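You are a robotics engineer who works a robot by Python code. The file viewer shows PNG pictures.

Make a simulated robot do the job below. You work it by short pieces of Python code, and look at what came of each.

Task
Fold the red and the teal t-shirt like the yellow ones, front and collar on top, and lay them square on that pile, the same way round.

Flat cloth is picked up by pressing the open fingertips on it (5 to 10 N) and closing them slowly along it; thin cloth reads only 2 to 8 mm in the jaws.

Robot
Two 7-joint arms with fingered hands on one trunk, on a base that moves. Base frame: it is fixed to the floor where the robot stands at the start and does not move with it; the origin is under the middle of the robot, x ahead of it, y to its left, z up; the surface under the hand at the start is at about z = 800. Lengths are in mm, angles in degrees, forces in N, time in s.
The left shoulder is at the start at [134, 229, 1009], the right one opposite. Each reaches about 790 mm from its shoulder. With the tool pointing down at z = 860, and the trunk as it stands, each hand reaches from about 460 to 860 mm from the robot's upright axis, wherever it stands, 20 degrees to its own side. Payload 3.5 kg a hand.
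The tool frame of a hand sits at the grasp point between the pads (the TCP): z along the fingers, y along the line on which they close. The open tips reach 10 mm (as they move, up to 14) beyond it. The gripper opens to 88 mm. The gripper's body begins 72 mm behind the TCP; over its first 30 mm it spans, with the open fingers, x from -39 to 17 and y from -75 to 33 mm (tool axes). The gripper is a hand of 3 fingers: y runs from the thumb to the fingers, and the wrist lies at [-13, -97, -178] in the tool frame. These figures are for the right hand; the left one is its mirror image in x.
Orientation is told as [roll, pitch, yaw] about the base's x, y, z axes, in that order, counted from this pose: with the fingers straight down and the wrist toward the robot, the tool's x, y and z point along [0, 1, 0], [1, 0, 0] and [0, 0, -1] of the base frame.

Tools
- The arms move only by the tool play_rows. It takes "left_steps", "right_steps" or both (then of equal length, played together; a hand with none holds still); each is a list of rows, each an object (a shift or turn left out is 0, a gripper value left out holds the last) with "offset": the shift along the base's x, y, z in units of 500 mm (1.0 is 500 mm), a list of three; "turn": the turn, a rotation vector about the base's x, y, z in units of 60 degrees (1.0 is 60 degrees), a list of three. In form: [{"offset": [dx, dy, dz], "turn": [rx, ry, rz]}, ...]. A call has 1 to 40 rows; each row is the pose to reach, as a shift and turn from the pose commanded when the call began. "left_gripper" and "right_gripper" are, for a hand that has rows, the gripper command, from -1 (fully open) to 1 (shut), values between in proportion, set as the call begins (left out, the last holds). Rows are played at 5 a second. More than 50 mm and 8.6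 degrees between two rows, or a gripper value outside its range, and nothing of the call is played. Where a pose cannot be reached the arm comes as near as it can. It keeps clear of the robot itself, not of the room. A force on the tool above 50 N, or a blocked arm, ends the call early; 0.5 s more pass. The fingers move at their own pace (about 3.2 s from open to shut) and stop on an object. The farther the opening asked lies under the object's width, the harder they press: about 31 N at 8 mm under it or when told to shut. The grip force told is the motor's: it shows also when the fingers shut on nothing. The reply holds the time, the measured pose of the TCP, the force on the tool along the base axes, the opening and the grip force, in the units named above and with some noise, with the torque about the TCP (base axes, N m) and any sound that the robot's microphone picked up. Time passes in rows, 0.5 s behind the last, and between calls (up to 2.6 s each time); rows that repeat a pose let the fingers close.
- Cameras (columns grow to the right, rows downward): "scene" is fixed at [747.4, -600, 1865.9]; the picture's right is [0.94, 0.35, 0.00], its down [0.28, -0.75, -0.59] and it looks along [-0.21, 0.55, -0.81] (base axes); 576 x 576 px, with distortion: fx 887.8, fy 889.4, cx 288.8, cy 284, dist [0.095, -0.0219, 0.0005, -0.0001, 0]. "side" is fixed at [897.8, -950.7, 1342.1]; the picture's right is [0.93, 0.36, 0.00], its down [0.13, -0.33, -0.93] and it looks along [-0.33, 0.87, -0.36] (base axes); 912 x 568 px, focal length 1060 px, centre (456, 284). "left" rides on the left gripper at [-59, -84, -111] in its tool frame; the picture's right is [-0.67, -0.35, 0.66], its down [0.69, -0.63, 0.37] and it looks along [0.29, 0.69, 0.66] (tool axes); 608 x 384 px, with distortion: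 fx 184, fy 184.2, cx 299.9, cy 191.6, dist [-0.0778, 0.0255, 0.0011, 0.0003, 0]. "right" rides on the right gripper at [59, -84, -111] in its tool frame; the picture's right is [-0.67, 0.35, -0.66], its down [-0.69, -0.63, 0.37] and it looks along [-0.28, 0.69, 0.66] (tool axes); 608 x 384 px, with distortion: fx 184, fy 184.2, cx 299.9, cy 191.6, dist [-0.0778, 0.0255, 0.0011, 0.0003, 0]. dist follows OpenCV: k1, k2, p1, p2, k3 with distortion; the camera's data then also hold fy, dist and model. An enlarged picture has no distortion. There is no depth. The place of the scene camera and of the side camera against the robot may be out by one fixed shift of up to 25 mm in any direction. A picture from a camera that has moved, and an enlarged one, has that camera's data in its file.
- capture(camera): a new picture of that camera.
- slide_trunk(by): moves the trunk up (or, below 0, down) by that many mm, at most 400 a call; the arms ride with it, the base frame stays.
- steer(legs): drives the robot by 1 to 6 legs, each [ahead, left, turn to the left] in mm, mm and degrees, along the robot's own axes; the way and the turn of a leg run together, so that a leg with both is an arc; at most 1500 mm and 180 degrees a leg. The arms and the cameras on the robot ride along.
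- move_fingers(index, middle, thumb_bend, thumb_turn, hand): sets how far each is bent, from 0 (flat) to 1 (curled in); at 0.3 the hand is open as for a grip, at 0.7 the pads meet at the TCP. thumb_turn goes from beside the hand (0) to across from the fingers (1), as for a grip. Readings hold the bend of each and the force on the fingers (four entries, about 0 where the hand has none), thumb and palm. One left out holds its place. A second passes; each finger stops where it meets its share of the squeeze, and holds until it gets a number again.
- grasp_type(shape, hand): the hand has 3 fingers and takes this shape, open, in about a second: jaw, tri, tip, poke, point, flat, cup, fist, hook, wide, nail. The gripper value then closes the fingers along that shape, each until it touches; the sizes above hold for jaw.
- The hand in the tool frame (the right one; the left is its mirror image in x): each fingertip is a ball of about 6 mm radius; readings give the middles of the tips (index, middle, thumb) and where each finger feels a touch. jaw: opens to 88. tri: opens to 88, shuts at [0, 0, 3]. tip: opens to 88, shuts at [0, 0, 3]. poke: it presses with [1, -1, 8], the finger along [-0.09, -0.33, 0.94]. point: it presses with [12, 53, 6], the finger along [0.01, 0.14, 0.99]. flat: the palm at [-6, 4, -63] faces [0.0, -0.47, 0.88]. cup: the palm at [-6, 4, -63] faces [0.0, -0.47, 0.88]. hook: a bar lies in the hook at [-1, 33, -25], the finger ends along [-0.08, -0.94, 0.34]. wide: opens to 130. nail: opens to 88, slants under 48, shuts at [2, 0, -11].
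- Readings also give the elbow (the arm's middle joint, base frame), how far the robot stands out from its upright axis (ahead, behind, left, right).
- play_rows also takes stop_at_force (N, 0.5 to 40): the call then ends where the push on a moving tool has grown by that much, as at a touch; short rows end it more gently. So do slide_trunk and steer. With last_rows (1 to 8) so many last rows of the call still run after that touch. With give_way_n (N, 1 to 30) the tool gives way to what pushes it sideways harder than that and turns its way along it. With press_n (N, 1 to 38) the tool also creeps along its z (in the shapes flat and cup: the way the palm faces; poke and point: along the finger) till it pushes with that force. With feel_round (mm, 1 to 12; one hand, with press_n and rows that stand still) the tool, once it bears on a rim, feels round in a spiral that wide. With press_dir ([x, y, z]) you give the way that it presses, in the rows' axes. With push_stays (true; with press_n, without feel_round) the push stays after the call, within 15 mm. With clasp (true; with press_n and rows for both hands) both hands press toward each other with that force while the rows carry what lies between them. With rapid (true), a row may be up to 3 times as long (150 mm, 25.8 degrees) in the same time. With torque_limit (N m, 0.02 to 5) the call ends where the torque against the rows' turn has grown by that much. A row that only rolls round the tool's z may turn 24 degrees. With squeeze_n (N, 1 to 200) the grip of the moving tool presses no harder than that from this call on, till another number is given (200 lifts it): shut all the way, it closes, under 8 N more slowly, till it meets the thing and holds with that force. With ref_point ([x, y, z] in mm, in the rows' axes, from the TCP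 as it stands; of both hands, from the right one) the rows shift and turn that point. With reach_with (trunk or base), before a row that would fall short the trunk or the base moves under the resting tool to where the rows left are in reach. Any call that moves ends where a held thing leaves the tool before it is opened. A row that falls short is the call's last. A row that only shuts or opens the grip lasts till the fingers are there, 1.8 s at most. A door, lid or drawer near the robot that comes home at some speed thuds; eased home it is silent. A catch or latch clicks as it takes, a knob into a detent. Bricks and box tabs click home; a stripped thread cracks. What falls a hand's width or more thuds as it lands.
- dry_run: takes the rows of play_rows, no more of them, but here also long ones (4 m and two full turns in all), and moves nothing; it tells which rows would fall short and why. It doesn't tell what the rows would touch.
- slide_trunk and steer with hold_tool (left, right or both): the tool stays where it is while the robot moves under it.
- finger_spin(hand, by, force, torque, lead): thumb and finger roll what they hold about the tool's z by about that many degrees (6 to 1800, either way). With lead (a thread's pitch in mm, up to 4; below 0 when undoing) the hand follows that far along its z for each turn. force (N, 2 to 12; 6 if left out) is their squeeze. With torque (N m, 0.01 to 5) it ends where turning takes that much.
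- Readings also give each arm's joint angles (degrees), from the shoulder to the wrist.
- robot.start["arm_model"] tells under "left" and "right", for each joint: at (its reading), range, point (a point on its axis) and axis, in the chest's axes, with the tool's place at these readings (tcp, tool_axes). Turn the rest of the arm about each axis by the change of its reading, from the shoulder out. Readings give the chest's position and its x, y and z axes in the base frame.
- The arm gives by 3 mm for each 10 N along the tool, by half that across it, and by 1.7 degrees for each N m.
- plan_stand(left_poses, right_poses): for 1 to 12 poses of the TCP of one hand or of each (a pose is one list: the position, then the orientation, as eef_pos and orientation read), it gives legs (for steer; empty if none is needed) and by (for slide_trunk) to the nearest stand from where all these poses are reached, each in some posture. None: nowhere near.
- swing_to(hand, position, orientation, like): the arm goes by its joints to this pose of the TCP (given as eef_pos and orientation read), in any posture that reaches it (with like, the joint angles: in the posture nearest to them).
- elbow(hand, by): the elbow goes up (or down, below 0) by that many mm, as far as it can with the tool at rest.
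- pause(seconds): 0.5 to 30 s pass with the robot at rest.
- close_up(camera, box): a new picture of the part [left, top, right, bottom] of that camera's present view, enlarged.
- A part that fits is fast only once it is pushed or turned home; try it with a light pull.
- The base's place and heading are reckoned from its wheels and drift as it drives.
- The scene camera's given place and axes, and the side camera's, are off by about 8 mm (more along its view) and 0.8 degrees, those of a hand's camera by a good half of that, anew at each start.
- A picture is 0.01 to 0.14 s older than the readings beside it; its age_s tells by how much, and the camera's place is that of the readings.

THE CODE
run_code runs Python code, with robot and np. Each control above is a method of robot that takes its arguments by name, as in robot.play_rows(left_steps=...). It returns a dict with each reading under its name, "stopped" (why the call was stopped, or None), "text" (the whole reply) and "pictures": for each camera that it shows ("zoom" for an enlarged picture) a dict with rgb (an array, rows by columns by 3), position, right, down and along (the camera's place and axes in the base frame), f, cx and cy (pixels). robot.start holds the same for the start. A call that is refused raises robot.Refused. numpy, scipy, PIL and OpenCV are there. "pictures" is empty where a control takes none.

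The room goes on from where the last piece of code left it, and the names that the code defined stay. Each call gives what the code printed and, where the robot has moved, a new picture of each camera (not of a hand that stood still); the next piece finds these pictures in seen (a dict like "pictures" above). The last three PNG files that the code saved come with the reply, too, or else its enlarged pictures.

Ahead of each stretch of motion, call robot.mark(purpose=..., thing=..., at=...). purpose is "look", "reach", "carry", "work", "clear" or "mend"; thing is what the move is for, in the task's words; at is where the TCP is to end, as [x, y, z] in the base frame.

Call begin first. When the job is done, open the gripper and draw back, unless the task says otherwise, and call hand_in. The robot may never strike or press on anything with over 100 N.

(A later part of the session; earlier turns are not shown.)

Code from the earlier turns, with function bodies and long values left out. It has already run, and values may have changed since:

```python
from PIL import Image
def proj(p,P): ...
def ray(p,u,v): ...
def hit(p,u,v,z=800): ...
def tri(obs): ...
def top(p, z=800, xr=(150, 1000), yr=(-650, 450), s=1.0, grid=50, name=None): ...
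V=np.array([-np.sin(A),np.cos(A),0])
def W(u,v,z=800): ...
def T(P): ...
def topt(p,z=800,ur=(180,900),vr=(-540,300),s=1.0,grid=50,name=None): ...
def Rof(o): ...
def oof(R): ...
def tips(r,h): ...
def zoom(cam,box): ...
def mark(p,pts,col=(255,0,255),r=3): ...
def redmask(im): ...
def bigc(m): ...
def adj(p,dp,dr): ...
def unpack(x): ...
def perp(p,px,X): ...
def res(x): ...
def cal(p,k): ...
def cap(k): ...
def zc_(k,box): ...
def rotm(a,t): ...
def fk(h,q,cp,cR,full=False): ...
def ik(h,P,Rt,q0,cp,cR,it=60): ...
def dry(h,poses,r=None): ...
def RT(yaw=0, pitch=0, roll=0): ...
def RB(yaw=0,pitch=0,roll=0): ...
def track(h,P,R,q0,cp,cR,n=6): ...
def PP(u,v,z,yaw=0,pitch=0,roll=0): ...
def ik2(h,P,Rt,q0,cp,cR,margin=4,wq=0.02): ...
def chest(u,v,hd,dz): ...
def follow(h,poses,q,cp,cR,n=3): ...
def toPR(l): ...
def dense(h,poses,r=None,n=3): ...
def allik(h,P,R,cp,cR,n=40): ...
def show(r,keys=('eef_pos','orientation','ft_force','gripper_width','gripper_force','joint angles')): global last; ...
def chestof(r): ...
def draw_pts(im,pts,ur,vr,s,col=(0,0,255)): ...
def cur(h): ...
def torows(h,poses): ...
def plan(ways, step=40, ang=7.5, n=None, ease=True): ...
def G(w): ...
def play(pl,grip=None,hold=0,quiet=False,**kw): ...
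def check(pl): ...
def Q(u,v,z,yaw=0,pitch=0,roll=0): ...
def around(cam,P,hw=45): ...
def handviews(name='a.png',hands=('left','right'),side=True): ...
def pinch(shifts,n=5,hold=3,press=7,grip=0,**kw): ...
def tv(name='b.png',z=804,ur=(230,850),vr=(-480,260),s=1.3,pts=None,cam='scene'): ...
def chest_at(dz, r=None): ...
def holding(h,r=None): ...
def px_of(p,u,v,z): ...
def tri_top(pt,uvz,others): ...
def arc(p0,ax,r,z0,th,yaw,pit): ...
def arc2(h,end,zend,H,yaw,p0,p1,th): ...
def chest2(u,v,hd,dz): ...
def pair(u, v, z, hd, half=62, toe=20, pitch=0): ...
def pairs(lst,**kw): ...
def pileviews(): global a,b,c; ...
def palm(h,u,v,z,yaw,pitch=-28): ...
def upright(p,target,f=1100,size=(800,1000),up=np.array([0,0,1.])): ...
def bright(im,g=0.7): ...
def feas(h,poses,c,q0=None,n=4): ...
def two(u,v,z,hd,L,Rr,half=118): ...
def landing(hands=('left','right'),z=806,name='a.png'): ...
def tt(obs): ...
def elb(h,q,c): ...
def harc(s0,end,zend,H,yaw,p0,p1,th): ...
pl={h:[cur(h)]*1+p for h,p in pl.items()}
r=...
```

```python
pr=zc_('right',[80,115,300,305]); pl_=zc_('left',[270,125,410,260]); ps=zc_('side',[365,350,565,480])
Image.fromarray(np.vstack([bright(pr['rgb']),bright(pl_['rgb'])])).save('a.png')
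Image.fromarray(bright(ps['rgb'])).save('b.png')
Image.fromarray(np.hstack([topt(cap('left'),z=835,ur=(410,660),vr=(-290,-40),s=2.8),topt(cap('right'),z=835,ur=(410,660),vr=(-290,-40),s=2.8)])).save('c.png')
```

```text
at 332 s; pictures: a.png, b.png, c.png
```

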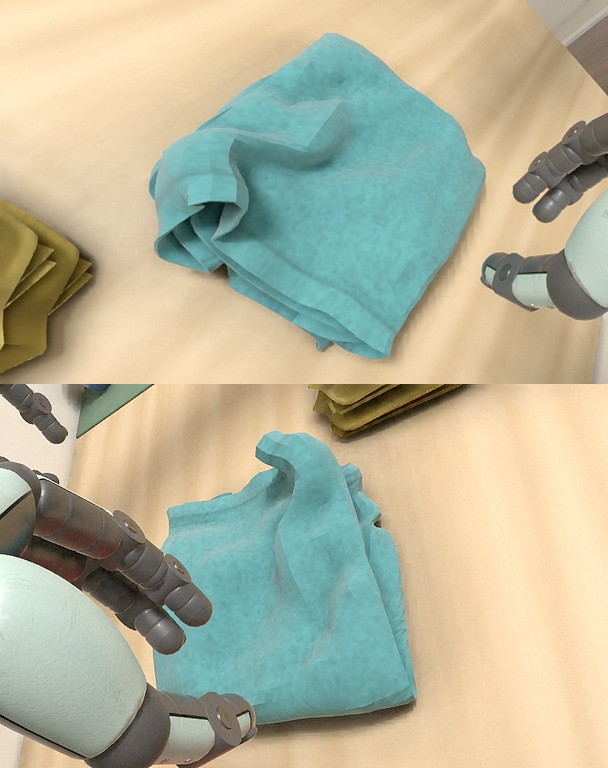

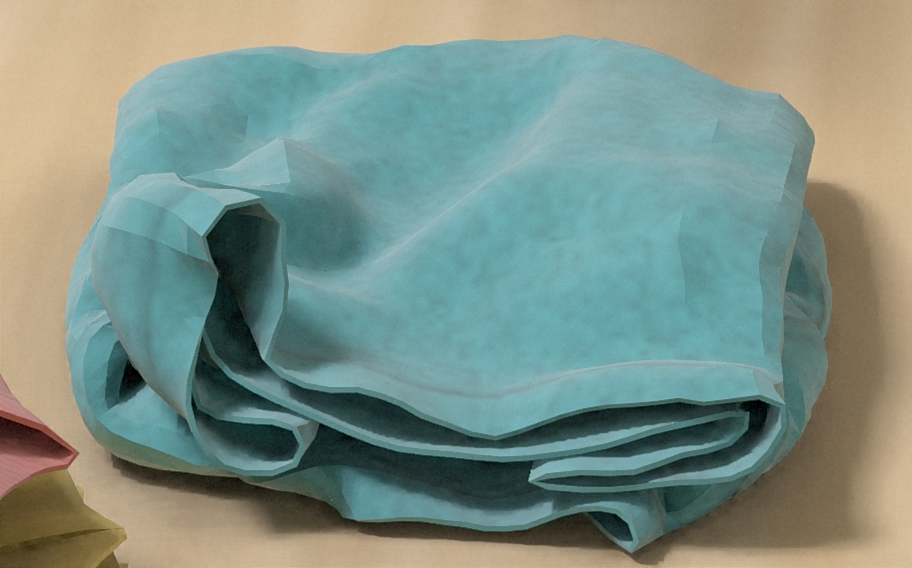

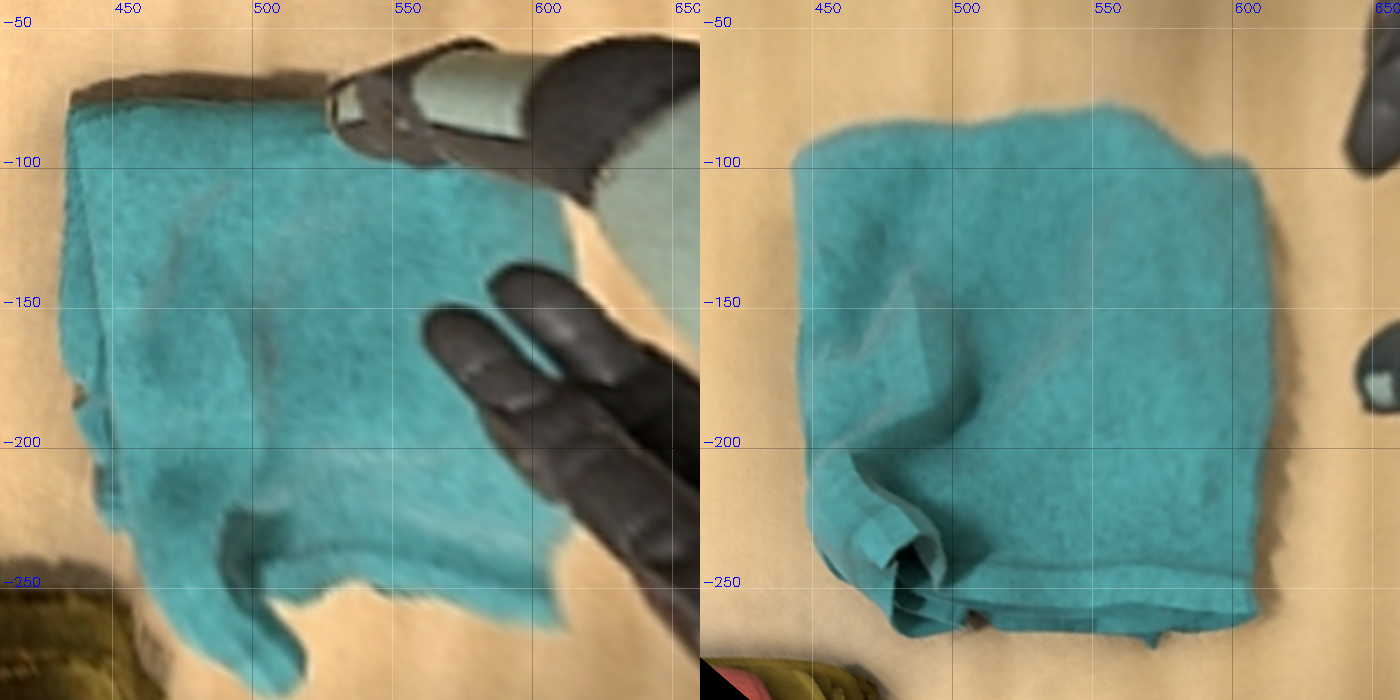

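```python
print('loop top',tt([(pr,212,202),(pl_,272,50),(ps,238,202)]))
print('loop base inner',tt([(pr,215,240),(ps,268,362)]))
print('loop outer bottom',tt([(pr,158,252),(ps,205,460)]))
print('far hem corner',tt([(pr,390,345),(pl_,168,125),(ps,782,402)]))
print('fold near corner',tt([(pr,330,35),(pl_,413,312)]))
print('peak',tt([(pr,345,101),(ps,282,139)]))
print('collar tip', tt([(pr,320,350),(ps,633,552)]))
```

```text
loop top ([488.0, -245.0, 872.0], [0.4, 5.9, 6.2])
loop base inner ([499.0, -251.0, 839.0], [1.9, 1.9])
loop outer bottom ([485.0, -265.0, 822.0], [3.5, 3.5])
far hem corner ([608.0, -257.0, 837.0], [3.2, 4.2, 4.6])
fold near corner ([441.0, -84.0, 817.0], [0.2, 0.2])
peak ([489.0, -137.0, 837.0], [1.3, 1.3])
collar tip ([581.0, -268.0, 805.0], [1.0, 1.0])
at 332 s; pictures: none, as the robot has not moved
```

```python
robot.mark(purpose="work",thing="teal t-shirt (smooth the hem corner)",at=list(W(455,-236,846)))
pl=plan({'right':[Q(540,-230,900,84,0),Q(515,-235,857,82,0),Q(485,-236,850,80,0),Q(457,-237,843,78,0),Q(450,-232,872,78,0),Q(490,-150,915,84,0),Q(527,-95,900,90,0)],
         'left':[Q(455,0,985,-50),Q(460,50,995,-42),Q(463,80,1000,-36),Q(466,110,1000,-30),Q(468,130,1000,-26),Q(470,150,1000,-22),Q(470,160,1000,-20)]},step=26)
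if check(pl):
    n=len(pl['right']); print(n)
    r=play(pl,{'right':16}); print(T(last['right_elbow']))
    Image.fromarray(bright(zc_('side',[340,320,600,490])['rgb'])).save('a.png'); tv(ur=(330,760),vr=(-300,160),s=2)
```

```text
dry: every row is in reach
16
stopped: None clock 335.9 base [-20.6, -61.4, 15.5]
left uvz [470.1, 161.0, 999.3] orientation=[-0.2, -0.2, -4.0] ft_force=[-1.0, -2.0, -1.1] gripper_width=27.2 gripper_force=0.1 joint angles=[96.8, 87.6, -67.3, 123.4, 102.4, -74.4, 66.0]
right uvz [527.3, -95.2, 899.8] orientation=[0.0, -0.1, 105.8] ft_force=[-1.1, -0.6, 2.3] gripper_width=15.4 gripper_force=0.1 joint angles=[81.5, 41.5, -50.6, 80.5, 123.9, -86.7, -15.0]
  > left joints allow a turn about the tool's z of: [90.0, -110.0]
  > right joints allow a turn about the tool's z of: [170.0, -60.0]
[ 336.98721427 -393.88401519 1028.        ]
at 336 s; pictures: scene, right, left, side, a.png, b.png
```

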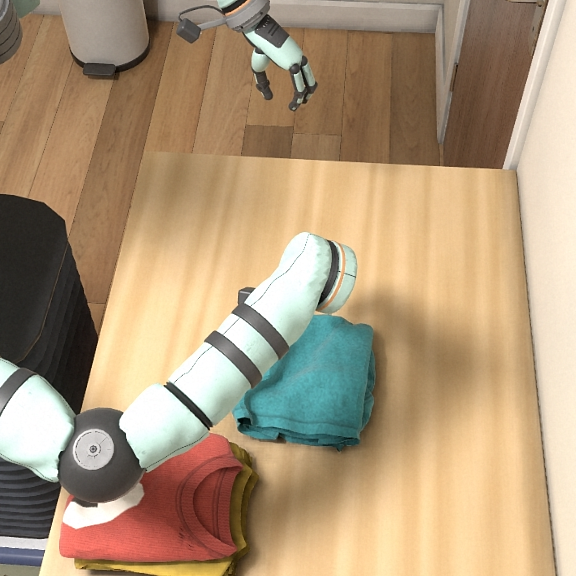

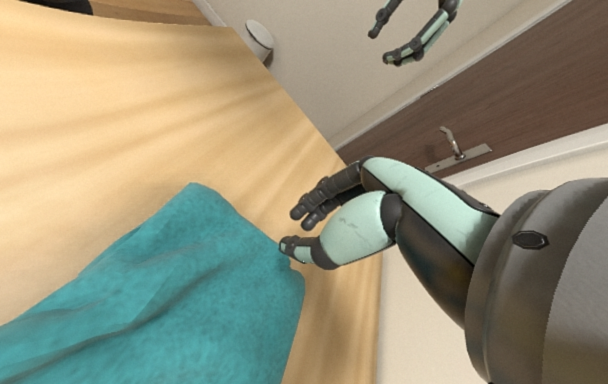

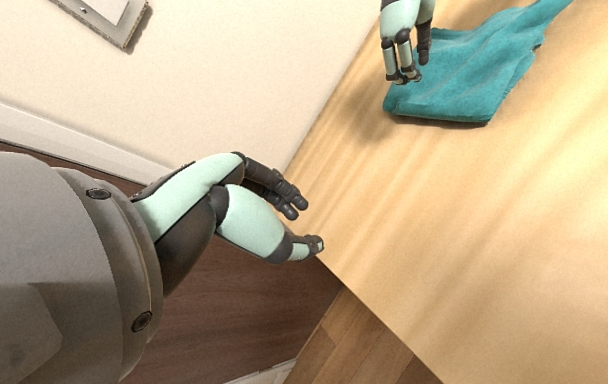

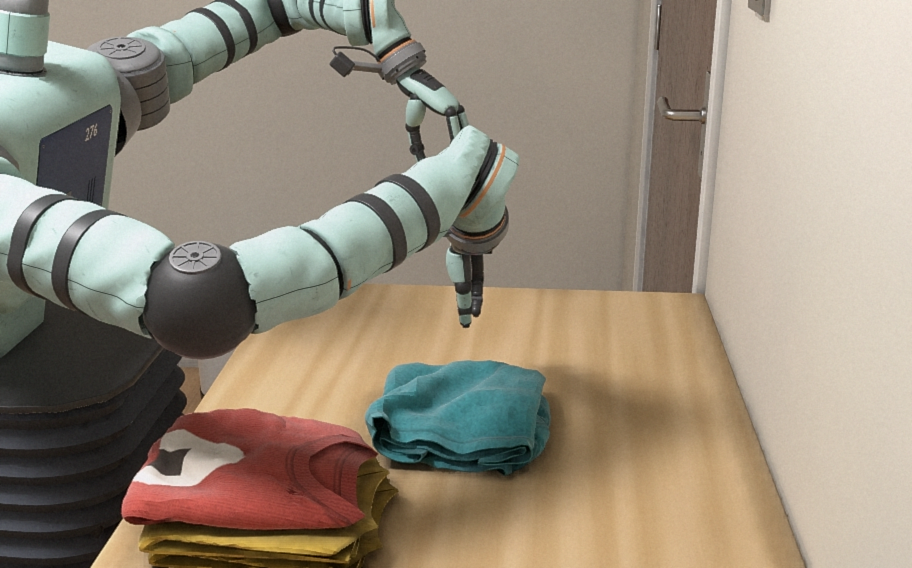

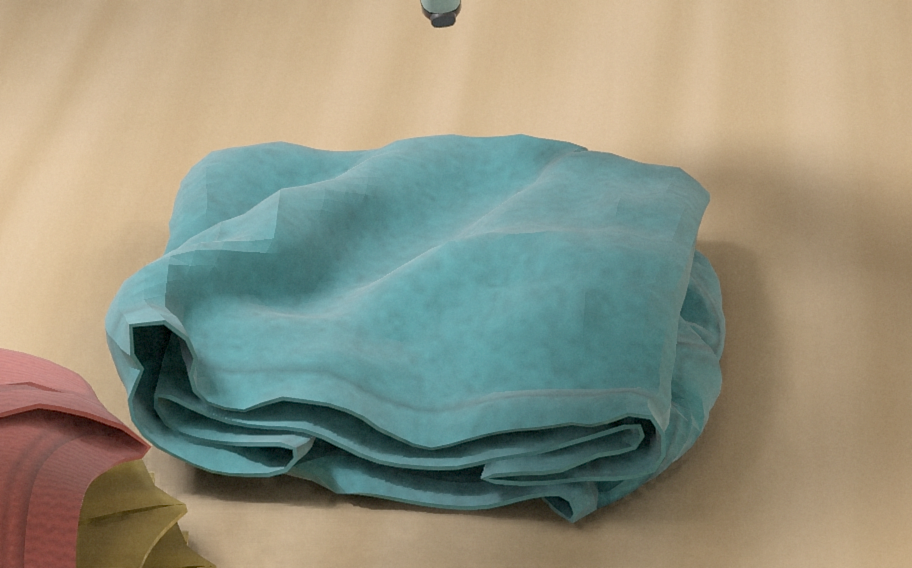

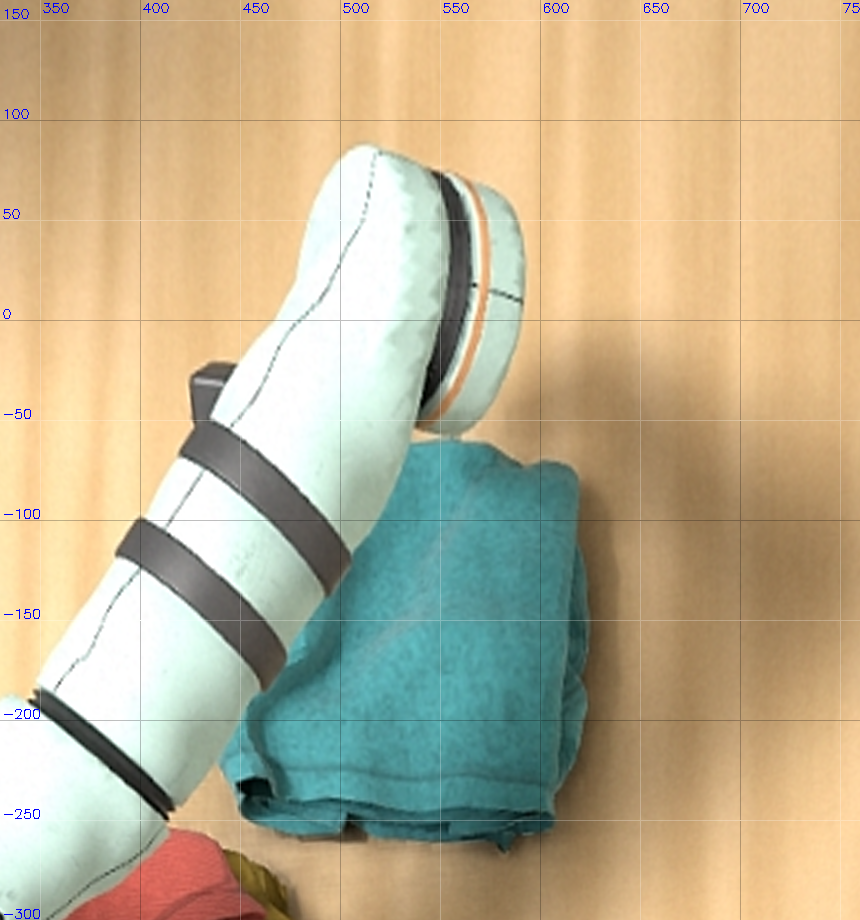

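```python
robot.mark(purpose="reach",thing="teal t-shirt (folded packet)",at=list(W(529,-92,858)))
pl=plan({'right':[Q(529,-92,862,90,0)]},step=12)
r=play(pl,{'right':44},hold=2)
tp=tips(last,'right').copy(); tp[:,2]=806; print([T(t).round().tolist() for t in tp])
a=around('left',tp.mean(0),45); b=around('right',tp.mean(0),70)
tp2=tp.copy(); tp2[:,2]=822
Image.fromarray(np.vstack([mark(a,np.vstack([tp,tp2]),r=5),mark(b,np.vstack([tp,tp2]),r=5)])).save('a.png')
Image.fromarray(np.hstack([topt(cap('left'),z=801,ur=(410,660),vr=(-200,-20),s=2.8),topt(cap('right'),z=825,ur=(410,660),vr=(-200,-20),s=2.8)])).save('c.png')
```

```text
stopped: None clock 337.2 base [-20.6, -61.4, 15.5]
left uvz [470.1, 161.1, 999.4] orientation=[-0.1, -0.2, -4.0] ft_force=[-1.1, -1.9, -1.0] gripper_width=27.2 gripper_force=0.1 joint angles=[96.8, 87.6, -67.3, 123.4, 102.4, -74.4, 66.0]
right uvz [529.1, -91.5, 861.6] orientation=[0.0, -0.1, 105.8] ft_force=[0.5, -1.2, 1.4] gripper_width=42.8 gripper_force=0.1 joint angles=[78.0, 39.2, -51.0, 78.8, 120.0, -83.8, -18.4]
  > right joints allow a turn about the tool's z of: [140.0, -70.0]
[[524.0, -63.0, 806.0], [539.0, -63.0, 806.0], [528.0, -120.0, 806.0]]
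at 337 s; pictures: scene, right, side, a.png, c.png
```

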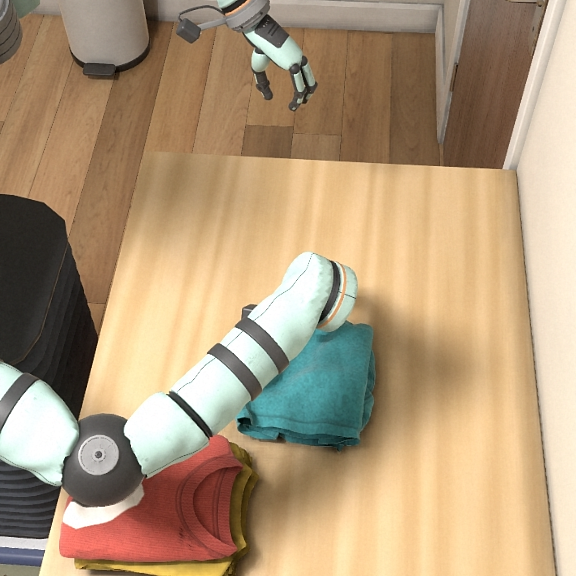

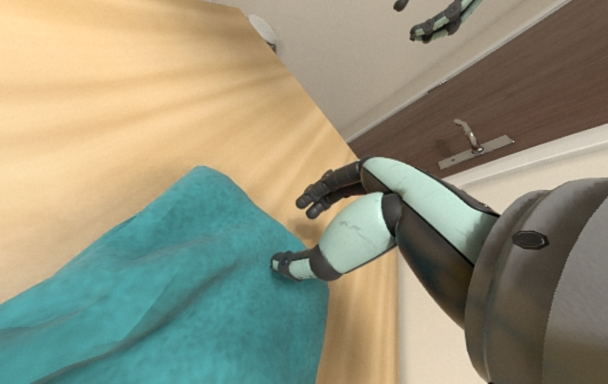

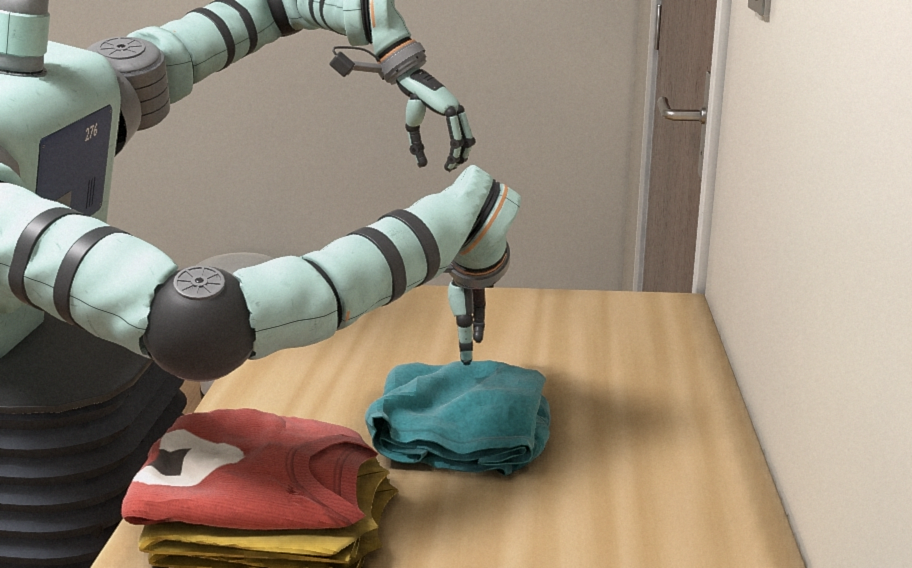

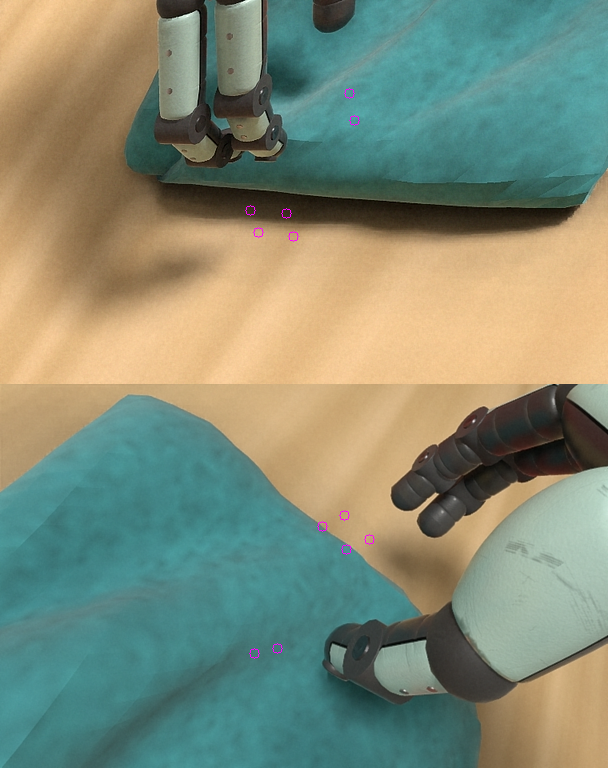

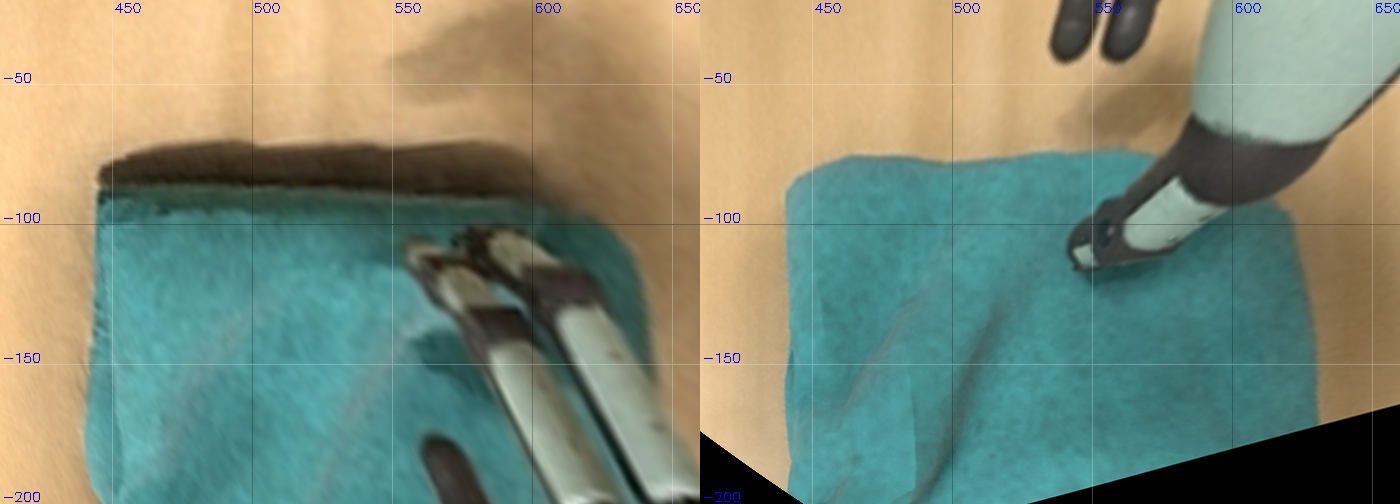

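```python
pl=plan({'right':[Q(529,-94,840,90,6),Q(529,-96,821,90,10)]},step=12)
r=play(pl)
r=play({'right':[cur('right')]*6},press_n=9)
r=pinch({'right':-V*17},n=6,hold=4,press=8)
print(holding('right'),T(last['right_elbow']))
P=cur('right')[0]
Image.fromarray(np.vstack([around('left',P,50)['rgb'],around('right',P,70)['rgb']])).save('a.png')
```

```text
stopped: None clock 338.4 base [-20.6, -61.4, 15.5]
left uvz [470.2, 161.2, 999.3] orientation=[-0.2, -0.2, -4.0] ft_force=[-1.0, -1.9, -1.0] gripper_width=27.2 gripper_force=0.1 joint angles=[96.8, 87.6, -67.3, 123.4, 102.4, -74.4, 66.0]
right uvz [529.2, -96.5, 821.4] orientation=[0.1, 10.2, 105.6] ft_force=[-0.6, 0.8, 0.7] gripper_width=42.8 gripper_force=0.2 joint angles=[79.9, 35.9, -57.3, 75.5, 114.6, -86.6, -14.7]
  > right joints allow a turn about the tool's z of: [160.0, -50.0]
stopped: None clock 339.8 base [-20.6, -61.4, 15.5]
left uvz [469.7, 161.4, 999.3] orientation=[-0.2, -0.2, -4.0] ft_force=[-1.0, -1.9, -1.0] gripper_width=27.2 gripper_force=0.0 joint angles=[96.8, 87.5, -67.3, 123.3, 102.3, -74.3, 66.0]
right uvz [528.9, -97.2, 814.8] orientation=[0.1, 9.8, 105.5] ft_force=[-0.5, 0.9, 7.6] gripper_width=43.1 gripper_force=0.0 joint angles=[79.0, 35.6, -57.1, 75.1, 114.0, -85.8, -15.8]
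  > right joints allow a turn about the tool's z of: [160.0, -50.0]
stopped: None clock 342.3 base [-20.6, -61.4, 15.5]
left uvz [469.7, 161.1, 999.9] orientation=[-0.2, -0.2, -4.0] ft_force=[-1.2, -1.6, -1.1] gripper_width=27.2 gripper_force=0.0 joint angles=[96.9, 87.5, -67.3, 123.2, 102.5, -74.4, 66.0]
right uvz [528.9, -115.0, 813.3] orientation=[0.0, 10.3, 105.5] ft_force=[-0.6, 1.2, 8.2] gripper_width=0.0 gripper_force=30.8 joint angles=[77.9, 37.9, -56.7, 76.4, 114.6, -86.4, -16.6]
  > right joints allow a turn about the tool's z of: [130.0, -60.0]
right [0.1, 0.1, 0.0, 0.0, 0.0, 0.0] [[5.2, 3.5, 3.9], [-8.3, 4.0, 4.5], [0.2, -11.4, 2.9]]
15.2 [ 334.1876687 -381.6708033 1001.       ]
at 342 s; pictures: scene, right, side, a.png
```

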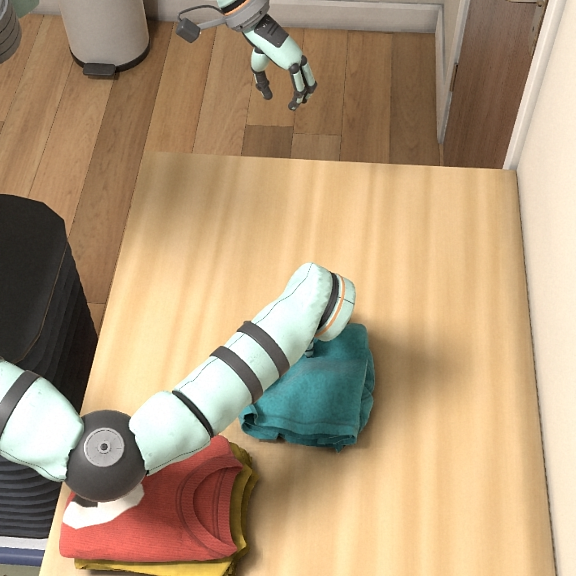

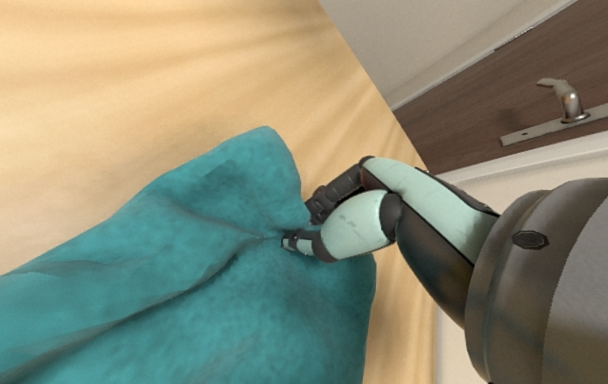

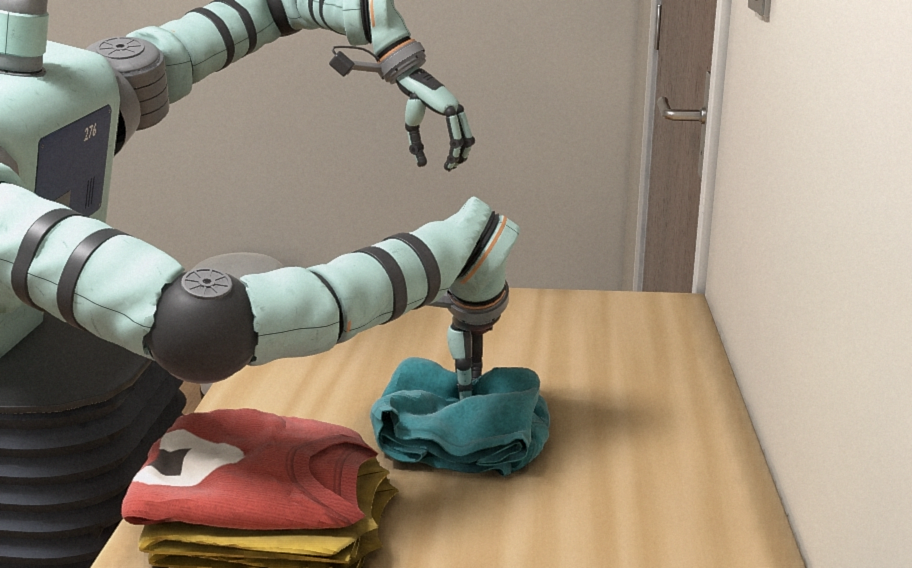

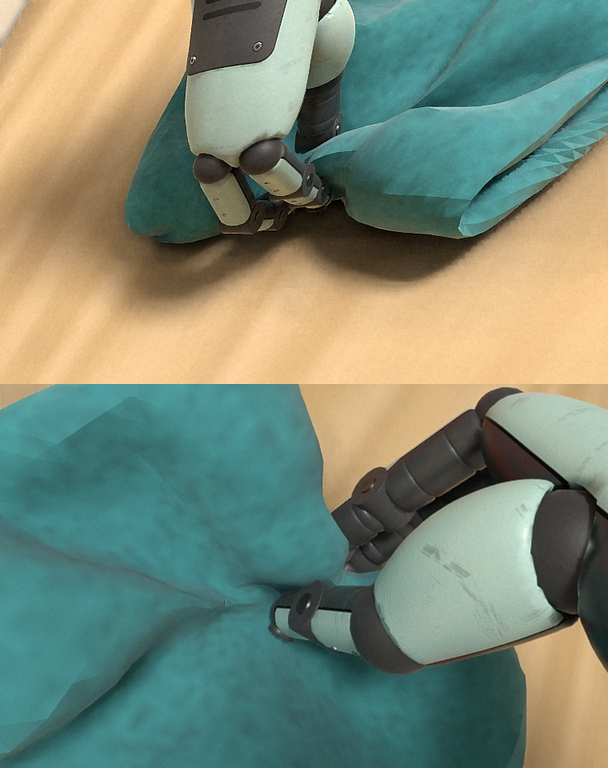

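```python
qR=last['right_joint angles']
for bu,dz in ((-180,75),(-180,120),(-160,120),(-190,130)):
    c=chest2(bu,-53,0,dz); print(bu,dz)
    way=[Q(500,-358,1100,3,-30),Q(495,-358,1035,3,-36),Q(420,-360,1025,3,-38),Q(350,-362,985,3,-40),Q(322,-362,905,3,-42),Q(280,-362,935,3,-42)]
    for x in feas('right',way,c,[77,72,-44,110,79,-97,90]): print('  R',x,elb('right',x[1],c))
robot.mark(purpose="carry",thing="teal t-shirt",at=list(W(500,-358,1100)))
pl=plan({'right':[Q(529,-120,850,90,8),Q(529,-150,915,90,2),Q(532,-205,985,88,-4),Q(560,-260,1040,62,-10),Q(610,-330,1062,25,-20),Q(645,-358,1065,3,-28)]},step=30,ang=6.5)
if check(pl):
    r=play(pl,hold=1); print(holding('right'),T(last['right_elbow']))
    Image.fromarray(bright(zc_('side',[400,190,800,500])['rgb'])).save('a.png')
```

```text
-180 75
  R (0, [77, 74, -35, 96, 72, -69, 59]) [110.0, -526.0, 1087.0]
  R (0, [63, 74, -32, 104, 52, -58, 68]) [89.0, -541.0, 1047.0]
  R (0, [48, 86, -24, 122, 46, -59, 82]) [26.0, -574.0, 1067.0]
  R (0, [19, 94, -7, 137, 28, -57, 100]) [-37.0, -590.0, 1083.0]
  R (0, [6, 80, -11, 138, 5, -56, 101]) [-68.0, -588.0, 1003.0]
  R (15, [-62, 110, 47, 140, -10, -60, 140]) [-53.0, -577.0, 1156.0]
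-180 120
  R (0, [71, 71, -40, 94, 64, -61, 60]) [92.0, -524.0, 1124.0]
  R (0, [58, 69, -37, 99, 42, -51, 69]) [75.0, -532.0, 1079.0]
  R (0, [43, 78, -29, 118, 35, -55, 82]) [16.0, -566.0, 1082.0]
  R (0, [21, 81, -19, 131, 19, -56, 94]) [-44.0, -584.0, 1069.0]
  R (0, [8, 70, -21, 129, -5, -50, 97]) [-83.0, -572.0, 1004.0]
  R (0, [-2, 76, -12, 140, -2, -55, 101]) [-112.0, -585.0, 1037.0]
-160 120
  R (0, [69, 74, -39, 99, 64, -62, 63]) [99.0, -534.0, 1127.0]
  R (0, [55, 72, -36, 104, 42, -53, 72]) [80.0, -543.0, 1082.0]
  R (0, [39, 81, -27, 122, 34, -56, 85]) [20.0, -574.0, 1089.0]
  R (0, [16, 85, -17, 135, 17, -57, 99]) [-39.0, -589.0, 1086.0]
  R (0, [4, 73, -20, 133, -7, -52, 101]) [-76.0, -578.0, 1019.0]
  R (10, [-10, 61, 0, 140, 4, -46, 78]) [-138.0, -558.0, 976.0]
-190 130
  R (0, [71, 69, -42, 90, 62, -58, 58]) [85.0, -518.0, 1133.0]
  R (0, [58, 66, -39, 95, 40, -49, 67]) [69.0, -524.0, 1082.0]
  R (0, [43, 75, -31, 114, 33, -53, 80]) [9.0, -561.0, 1081.0]
  R (0, [23, 77, -22, 128, 18, -54, 91]) [-49.0, -577.0, 1062.0]
  R (0, [10, 67, -22, 126, -5, -48, 94]) [-89.0, -564.0, 1002.0]
  R (0, [1, 73, -15, 136, -2, -53, 97]) [-118.0, -579.0, 1033.0]
dry: every row is in reach
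stopped: None clock 347.7 base [-20.6, -61.4, 15.5]
left uvz [470.1, 160.2, 999.9] orientation=[-0.1, -0.2, -4.0] ft_force=[-0.9, -0.8, -1.3] gripper_width=27.2 gripper_force=0.0 joint angles=[96.7, 87.4, -67.3, 123.3, 102.3, -74.3, 66.0]
right uvz [645.0, -358.3, 1062.4] orientation=[0.0, -28.2, 18.8] ft_force=[0.7, 1.0, 1.4] gripper_width=0.0 gripper_force=30.9 joint angles=[77.4, 76.1, -44.1, 96.5, 68.5, -61.6, 61.5]
  > right joints allow a turn about the tool's z of: [80.0, -110.0]
12.9 [ 238.66682296 -529.33179351 1101.        ]
at 348 s; pictures: scene, right, side, a.png
```

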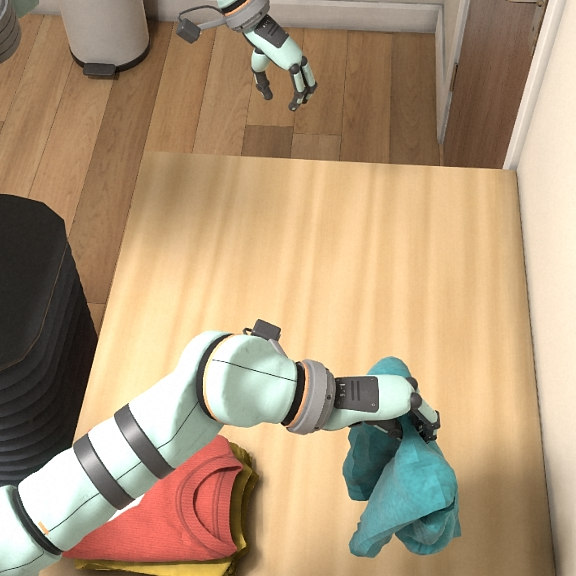

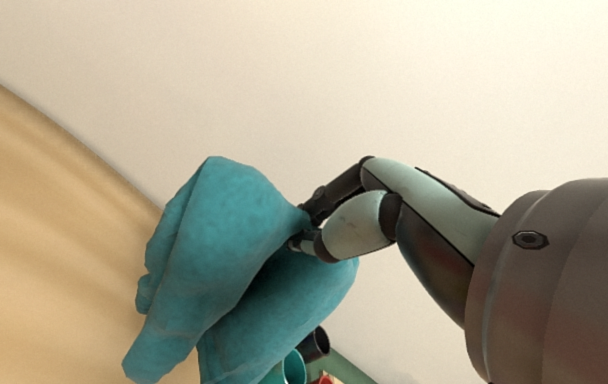

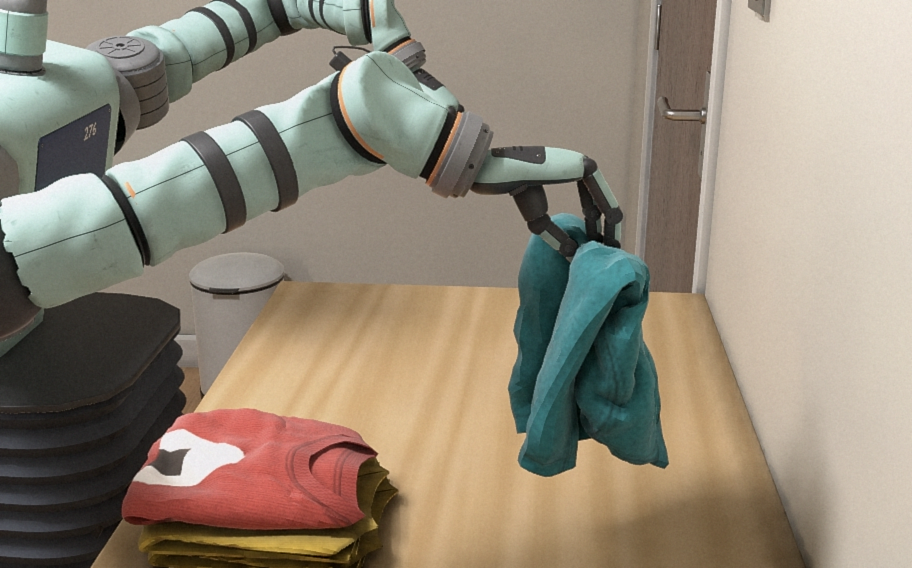

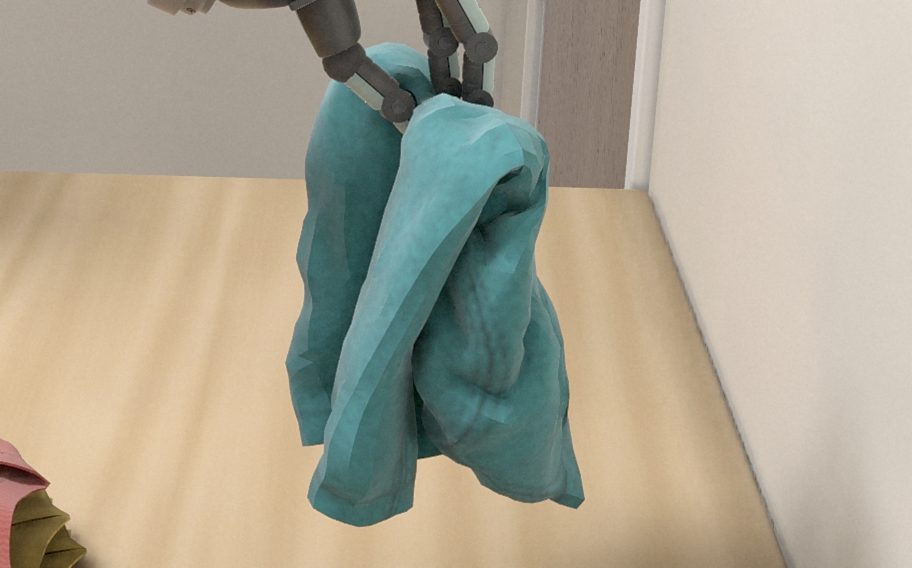

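```python
Sd=cap('side'); S=cap('scene'); Rr=cap('right')
ps=zc_('side',[400,190,800,500]); pc=zc_('scene',[310,340,490,576])
Image.fromarray(bright(pc['rgb'])).save('b.png')
def onv(p,x,y,v):
    d=ray(p,x,y); o=p['position']; t=(v-o@V)/(d@V); return T(o+t*d).round().tolist()
for nm,q in dict(hemR=(362,526),hemR2=(308,497),hemR3=(412,508),collar=(583,506),shR=(520,503),hemL=(302,445),topR=(520,150),topL=(385,43)).items():
    print(nm,[onv(ps,*q,v) for v in (-290,-360,-400,-430)])
pp=zc_('side',[110,390,410,568]); Image.fromarray(bright(pp['rgb'])).save('a.png')
pq=zc_('scene',[50,410,270,576]); Image.fromarray(bright(pq['rgb'])).save('c.png')
```

```text
hemR [[622.0, -290.0, 820.0], [621.0, -360.0, 862.0], [621.0, -400.0, 886.0], [621.0, -430.0, 905.0]]
hemR2 [[595.0, -290.0, 835.0], [596.0, -360.0, 876.0], [597.0, -400.0, 900.0], [598.0, -430.0, 917.0]]
hemR3 [[647.0, -290.0, 832.0], [644.0, -360.0, 873.0], [642.0, -400.0, 897.0], [641.0, -430.0, 914.0]]
collar [[731.0, -290.0, 837.0], [721.0, -360.0, 878.0], [715.0, -400.0, 901.0], [711.0, -430.0, 919.0]]
shR [[700.0, -290.0, 837.0], [693.0, -360.0, 878.0], [689.0, -400.0, 902.0], [685.0, -430.0, 919.0]]
hemL [[591.0, -290.0, 865.0], [593.0, -360.0, 903.0], [594.0, -400.0, 925.0], [595.0, -430.0, 942.0]]
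topR [[689.0, -290.0, 1024.0], [682.0, -360.0, 1049.0], [679.0, -400.0, 1064.0], [676.0, -430.0, 1075.0]]
topL [[625.0, -290.0, 1074.0], [624.0, -360.0, 1095.0], [623.0, -400.0, 1107.0], [623.0, -430.0, 1117.0]]
at 349 s; pictures: b.png, a.png, c.png
```

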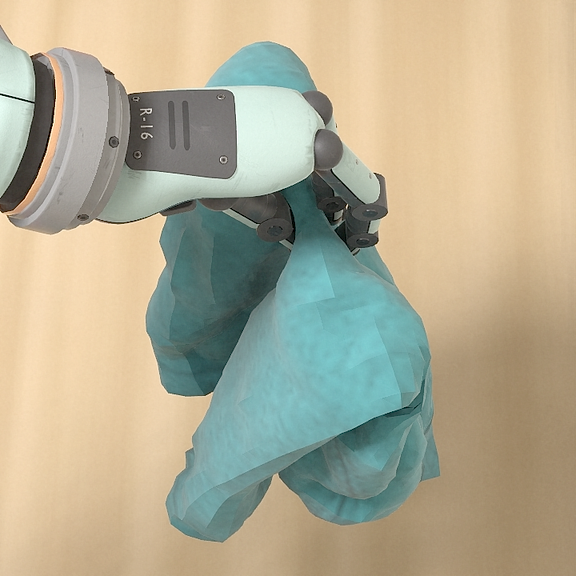

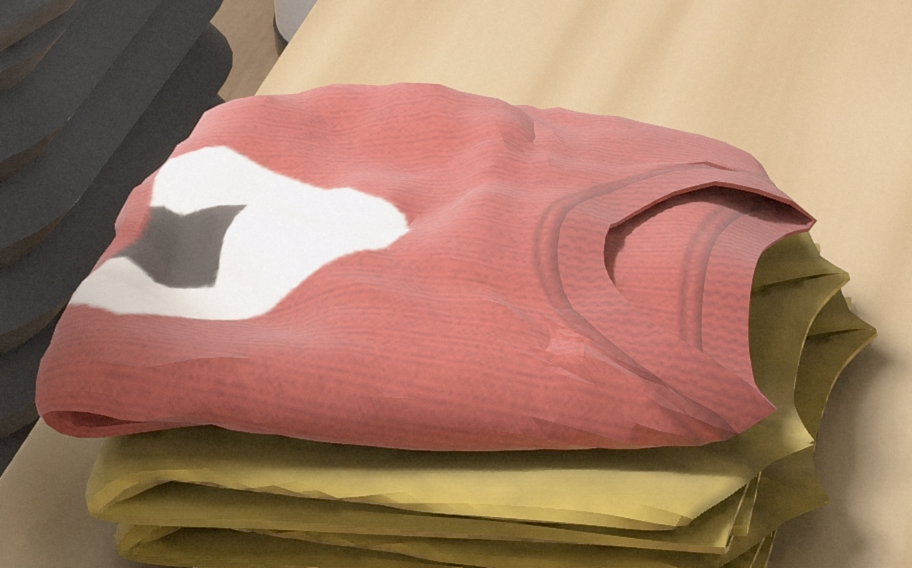

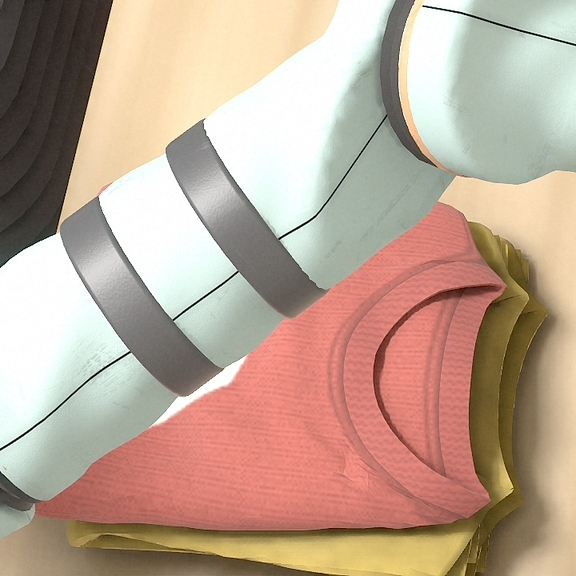

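```python
print('hemR',tt([(ps,362,526),(pc,222,541)]),tt([(ps,308,497),(pc,167,503)]))
print('hemL',tt([(ps,302,445),(pc,165,394)]))
print('collar',tt([(ps,583,506),(pc,439,476)]))
print('foldR',tt([(ps,520,160),(pc,415,405)]))
print('shoulderR',tt([(ps,520,503),(pc,345,524)]))
print('red collar tips',tt([(pp,816,221),(pq,505,290)]),tt([(pp,776,408),(pq,491,499)]))
print('red neck front',tt([(pp,604,258),(pq,374,385)]),tt([(pp,537,262),(pq,333,385)]))
print('red wrinkle',tt([(pp,565,345),(pq,352,470)]))
```

```text
hemR ([622.0, -438.0, 909.0], [1.4, 1.4]) ([598.0, -425.0, 914.0], [0.7, 0.7])
hemL ([595.0, -374.0, 911.0], [1.3, 1.3])
collar ([717.0, -397.0, 900.0], [1.1, 1.1])
foldR ([679.0, -438.0, 1074.0], [3.4, 3.4])
shoulderR ([680.0, -429.0, 918.0], [5.4, 5.4])
red collar tips ([469.0, -321.0, 855.0], [0.4, 0.4]) ([474.0, -417.0, 853.0], [0.0, 0.0])
red neck front ([420.0, -378.0, 873.0], [0.2, 0.2]) ([401.0, -379.0, 872.0], [0.1, 0.1])
red wrinkle ([416.0, -414.0, 868.0], [1.1, 1.1])
at 349 s; pictures: none, as the robot has not moved
```

```python
Lc=cap('left'); q=proj(Lc,W(645,-358,980)); print(q)
a=cap('right'); 
Image.fromarray(bright(zc_('right',[60,140,440,384])['rgb'])).save('a.png')
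print('topL',tt([(ps,385,43),(pc,268,42)]))
for z in (1060,1000,950,910): print(z,[T(hit(pc,*q,z=z)).round().tolist() for q in [(268,42),(162,230),(147,320),(165,394),(205,395)]])
Image.fromarray(Lc['rgb']).save('b.png')
```

```text
[ 426.05991101 -126.51529963]
topL ([625.0, -287.0, 1073.0], [0.6, 0.6])
1060 [[627.0, -279.0, 1060.0], [587.0, -368.0, 1060.0], [583.0, -407.0, 1060.0], [592.0, -436.0, 1060.0], [607.0, -435.0, 1060.0]]
1000 [[631.0, -242.0, 1000.0], [589.0, -338.0, 1000.0], [584.0, -380.0, 1000.0], [593.0, -411.0, 1000.0], [609.0, -410.0, 1000.0]]
950 [[635.0, -211.0, 950.0], [590.0, -313.0, 950.0], [585.0, -357.0, 950.0], [595.0, -390.0, 950.0], [612.0, -389.0, 950.0]]
910 [[638.0, -187.0, 910.0], [591.0, -293.0, 910.0], [586.0, -339.0, 910.0], [596.0, -374.0, 910.0], [614.0, -373.0, 910.0]]
at 349 s; pictures: a.png, b.png
```

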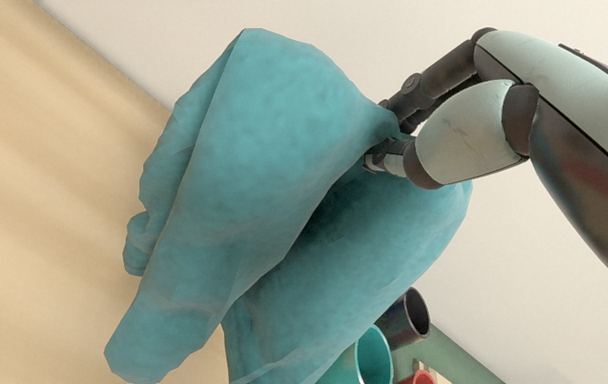

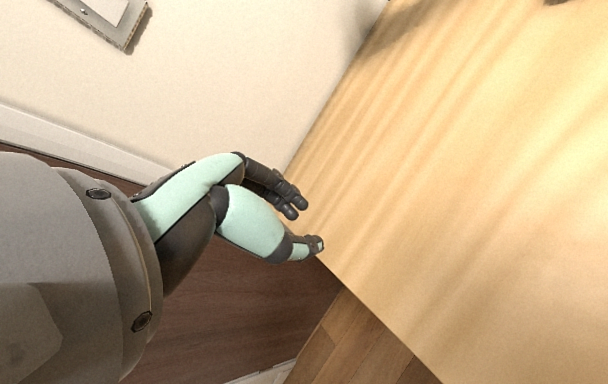

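```python
pr=zc_('right',[60,140,440,384])
print('hemL',tt([(ps,302,445),(pc,165,394),(pr,108,362)]),tt([(pc,165,394),(pr,108,362)]),tt([(ps,302,445),(pr,108,362)]))
print('hemL2',tt([(pc,205,395),(pr,150,383)]))
print('bulge',tt([(ps,287,365),(pc,147,320)]))
print('topL',tt([(ps,385,43),(pc,268,42),(pr,250,28)]))
for q in [(125,262),(135,212),(143,168),(175,102)]:
    d=ray(pr,*q); o=pr['position']; print(q,[T(o+d*(z-o[2])/d[2]).round().tolist() for z in (1000,960,930,900)])
print(T(pr['position']))
Image.fromarray(bright(cap('right')['rgb'],0.6)).resize((1216,768)).save('a.png')
```

```text
hemL ([594.0, -354.0, 893.0], [6.8, 11.5, 7.5]) ([599.0, -353.0, 864.0], [2.6, 2.6]) ([592.0, -346.0, 895.0], [0.7, 0.7])
hemL2 ([605.0, -369.0, 889.0], [11.1, 11.1])
bulge ([585.0, -352.0, 940.0], [0.2, 0.2])
topL ([625.0, -282.0, 1068.0], [3.0, 2.0, 2.5])
(125, 262) [[575.0, -313.0, 1000.0], [595.0, -315.0, 960.0], [610.0, -317.0, 930.0], [625.0, -318.0, 900.0]]
(135, 212) [[589.0, -304.0, 1000.0], [613.0, -302.0, 960.0], [631.0, -302.0, 930.0], [649.0, -301.0, 900.0]]
(143, 168) [[603.0, -293.0, 1000.0], [632.0, -288.0, 960.0], [654.0, -285.0, 930.0], [675.0, -281.0, 900.0]]
(175, 102) [[639.0, -276.0, 1000.0], [680.0, -266.0, 960.0], [710.0, -259.0, 930.0], [741.0, -251.0, 900.0]]
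[ 515.50071918 -306.84248162 1120.3       ]
at 349 s; pictures: a.png
```

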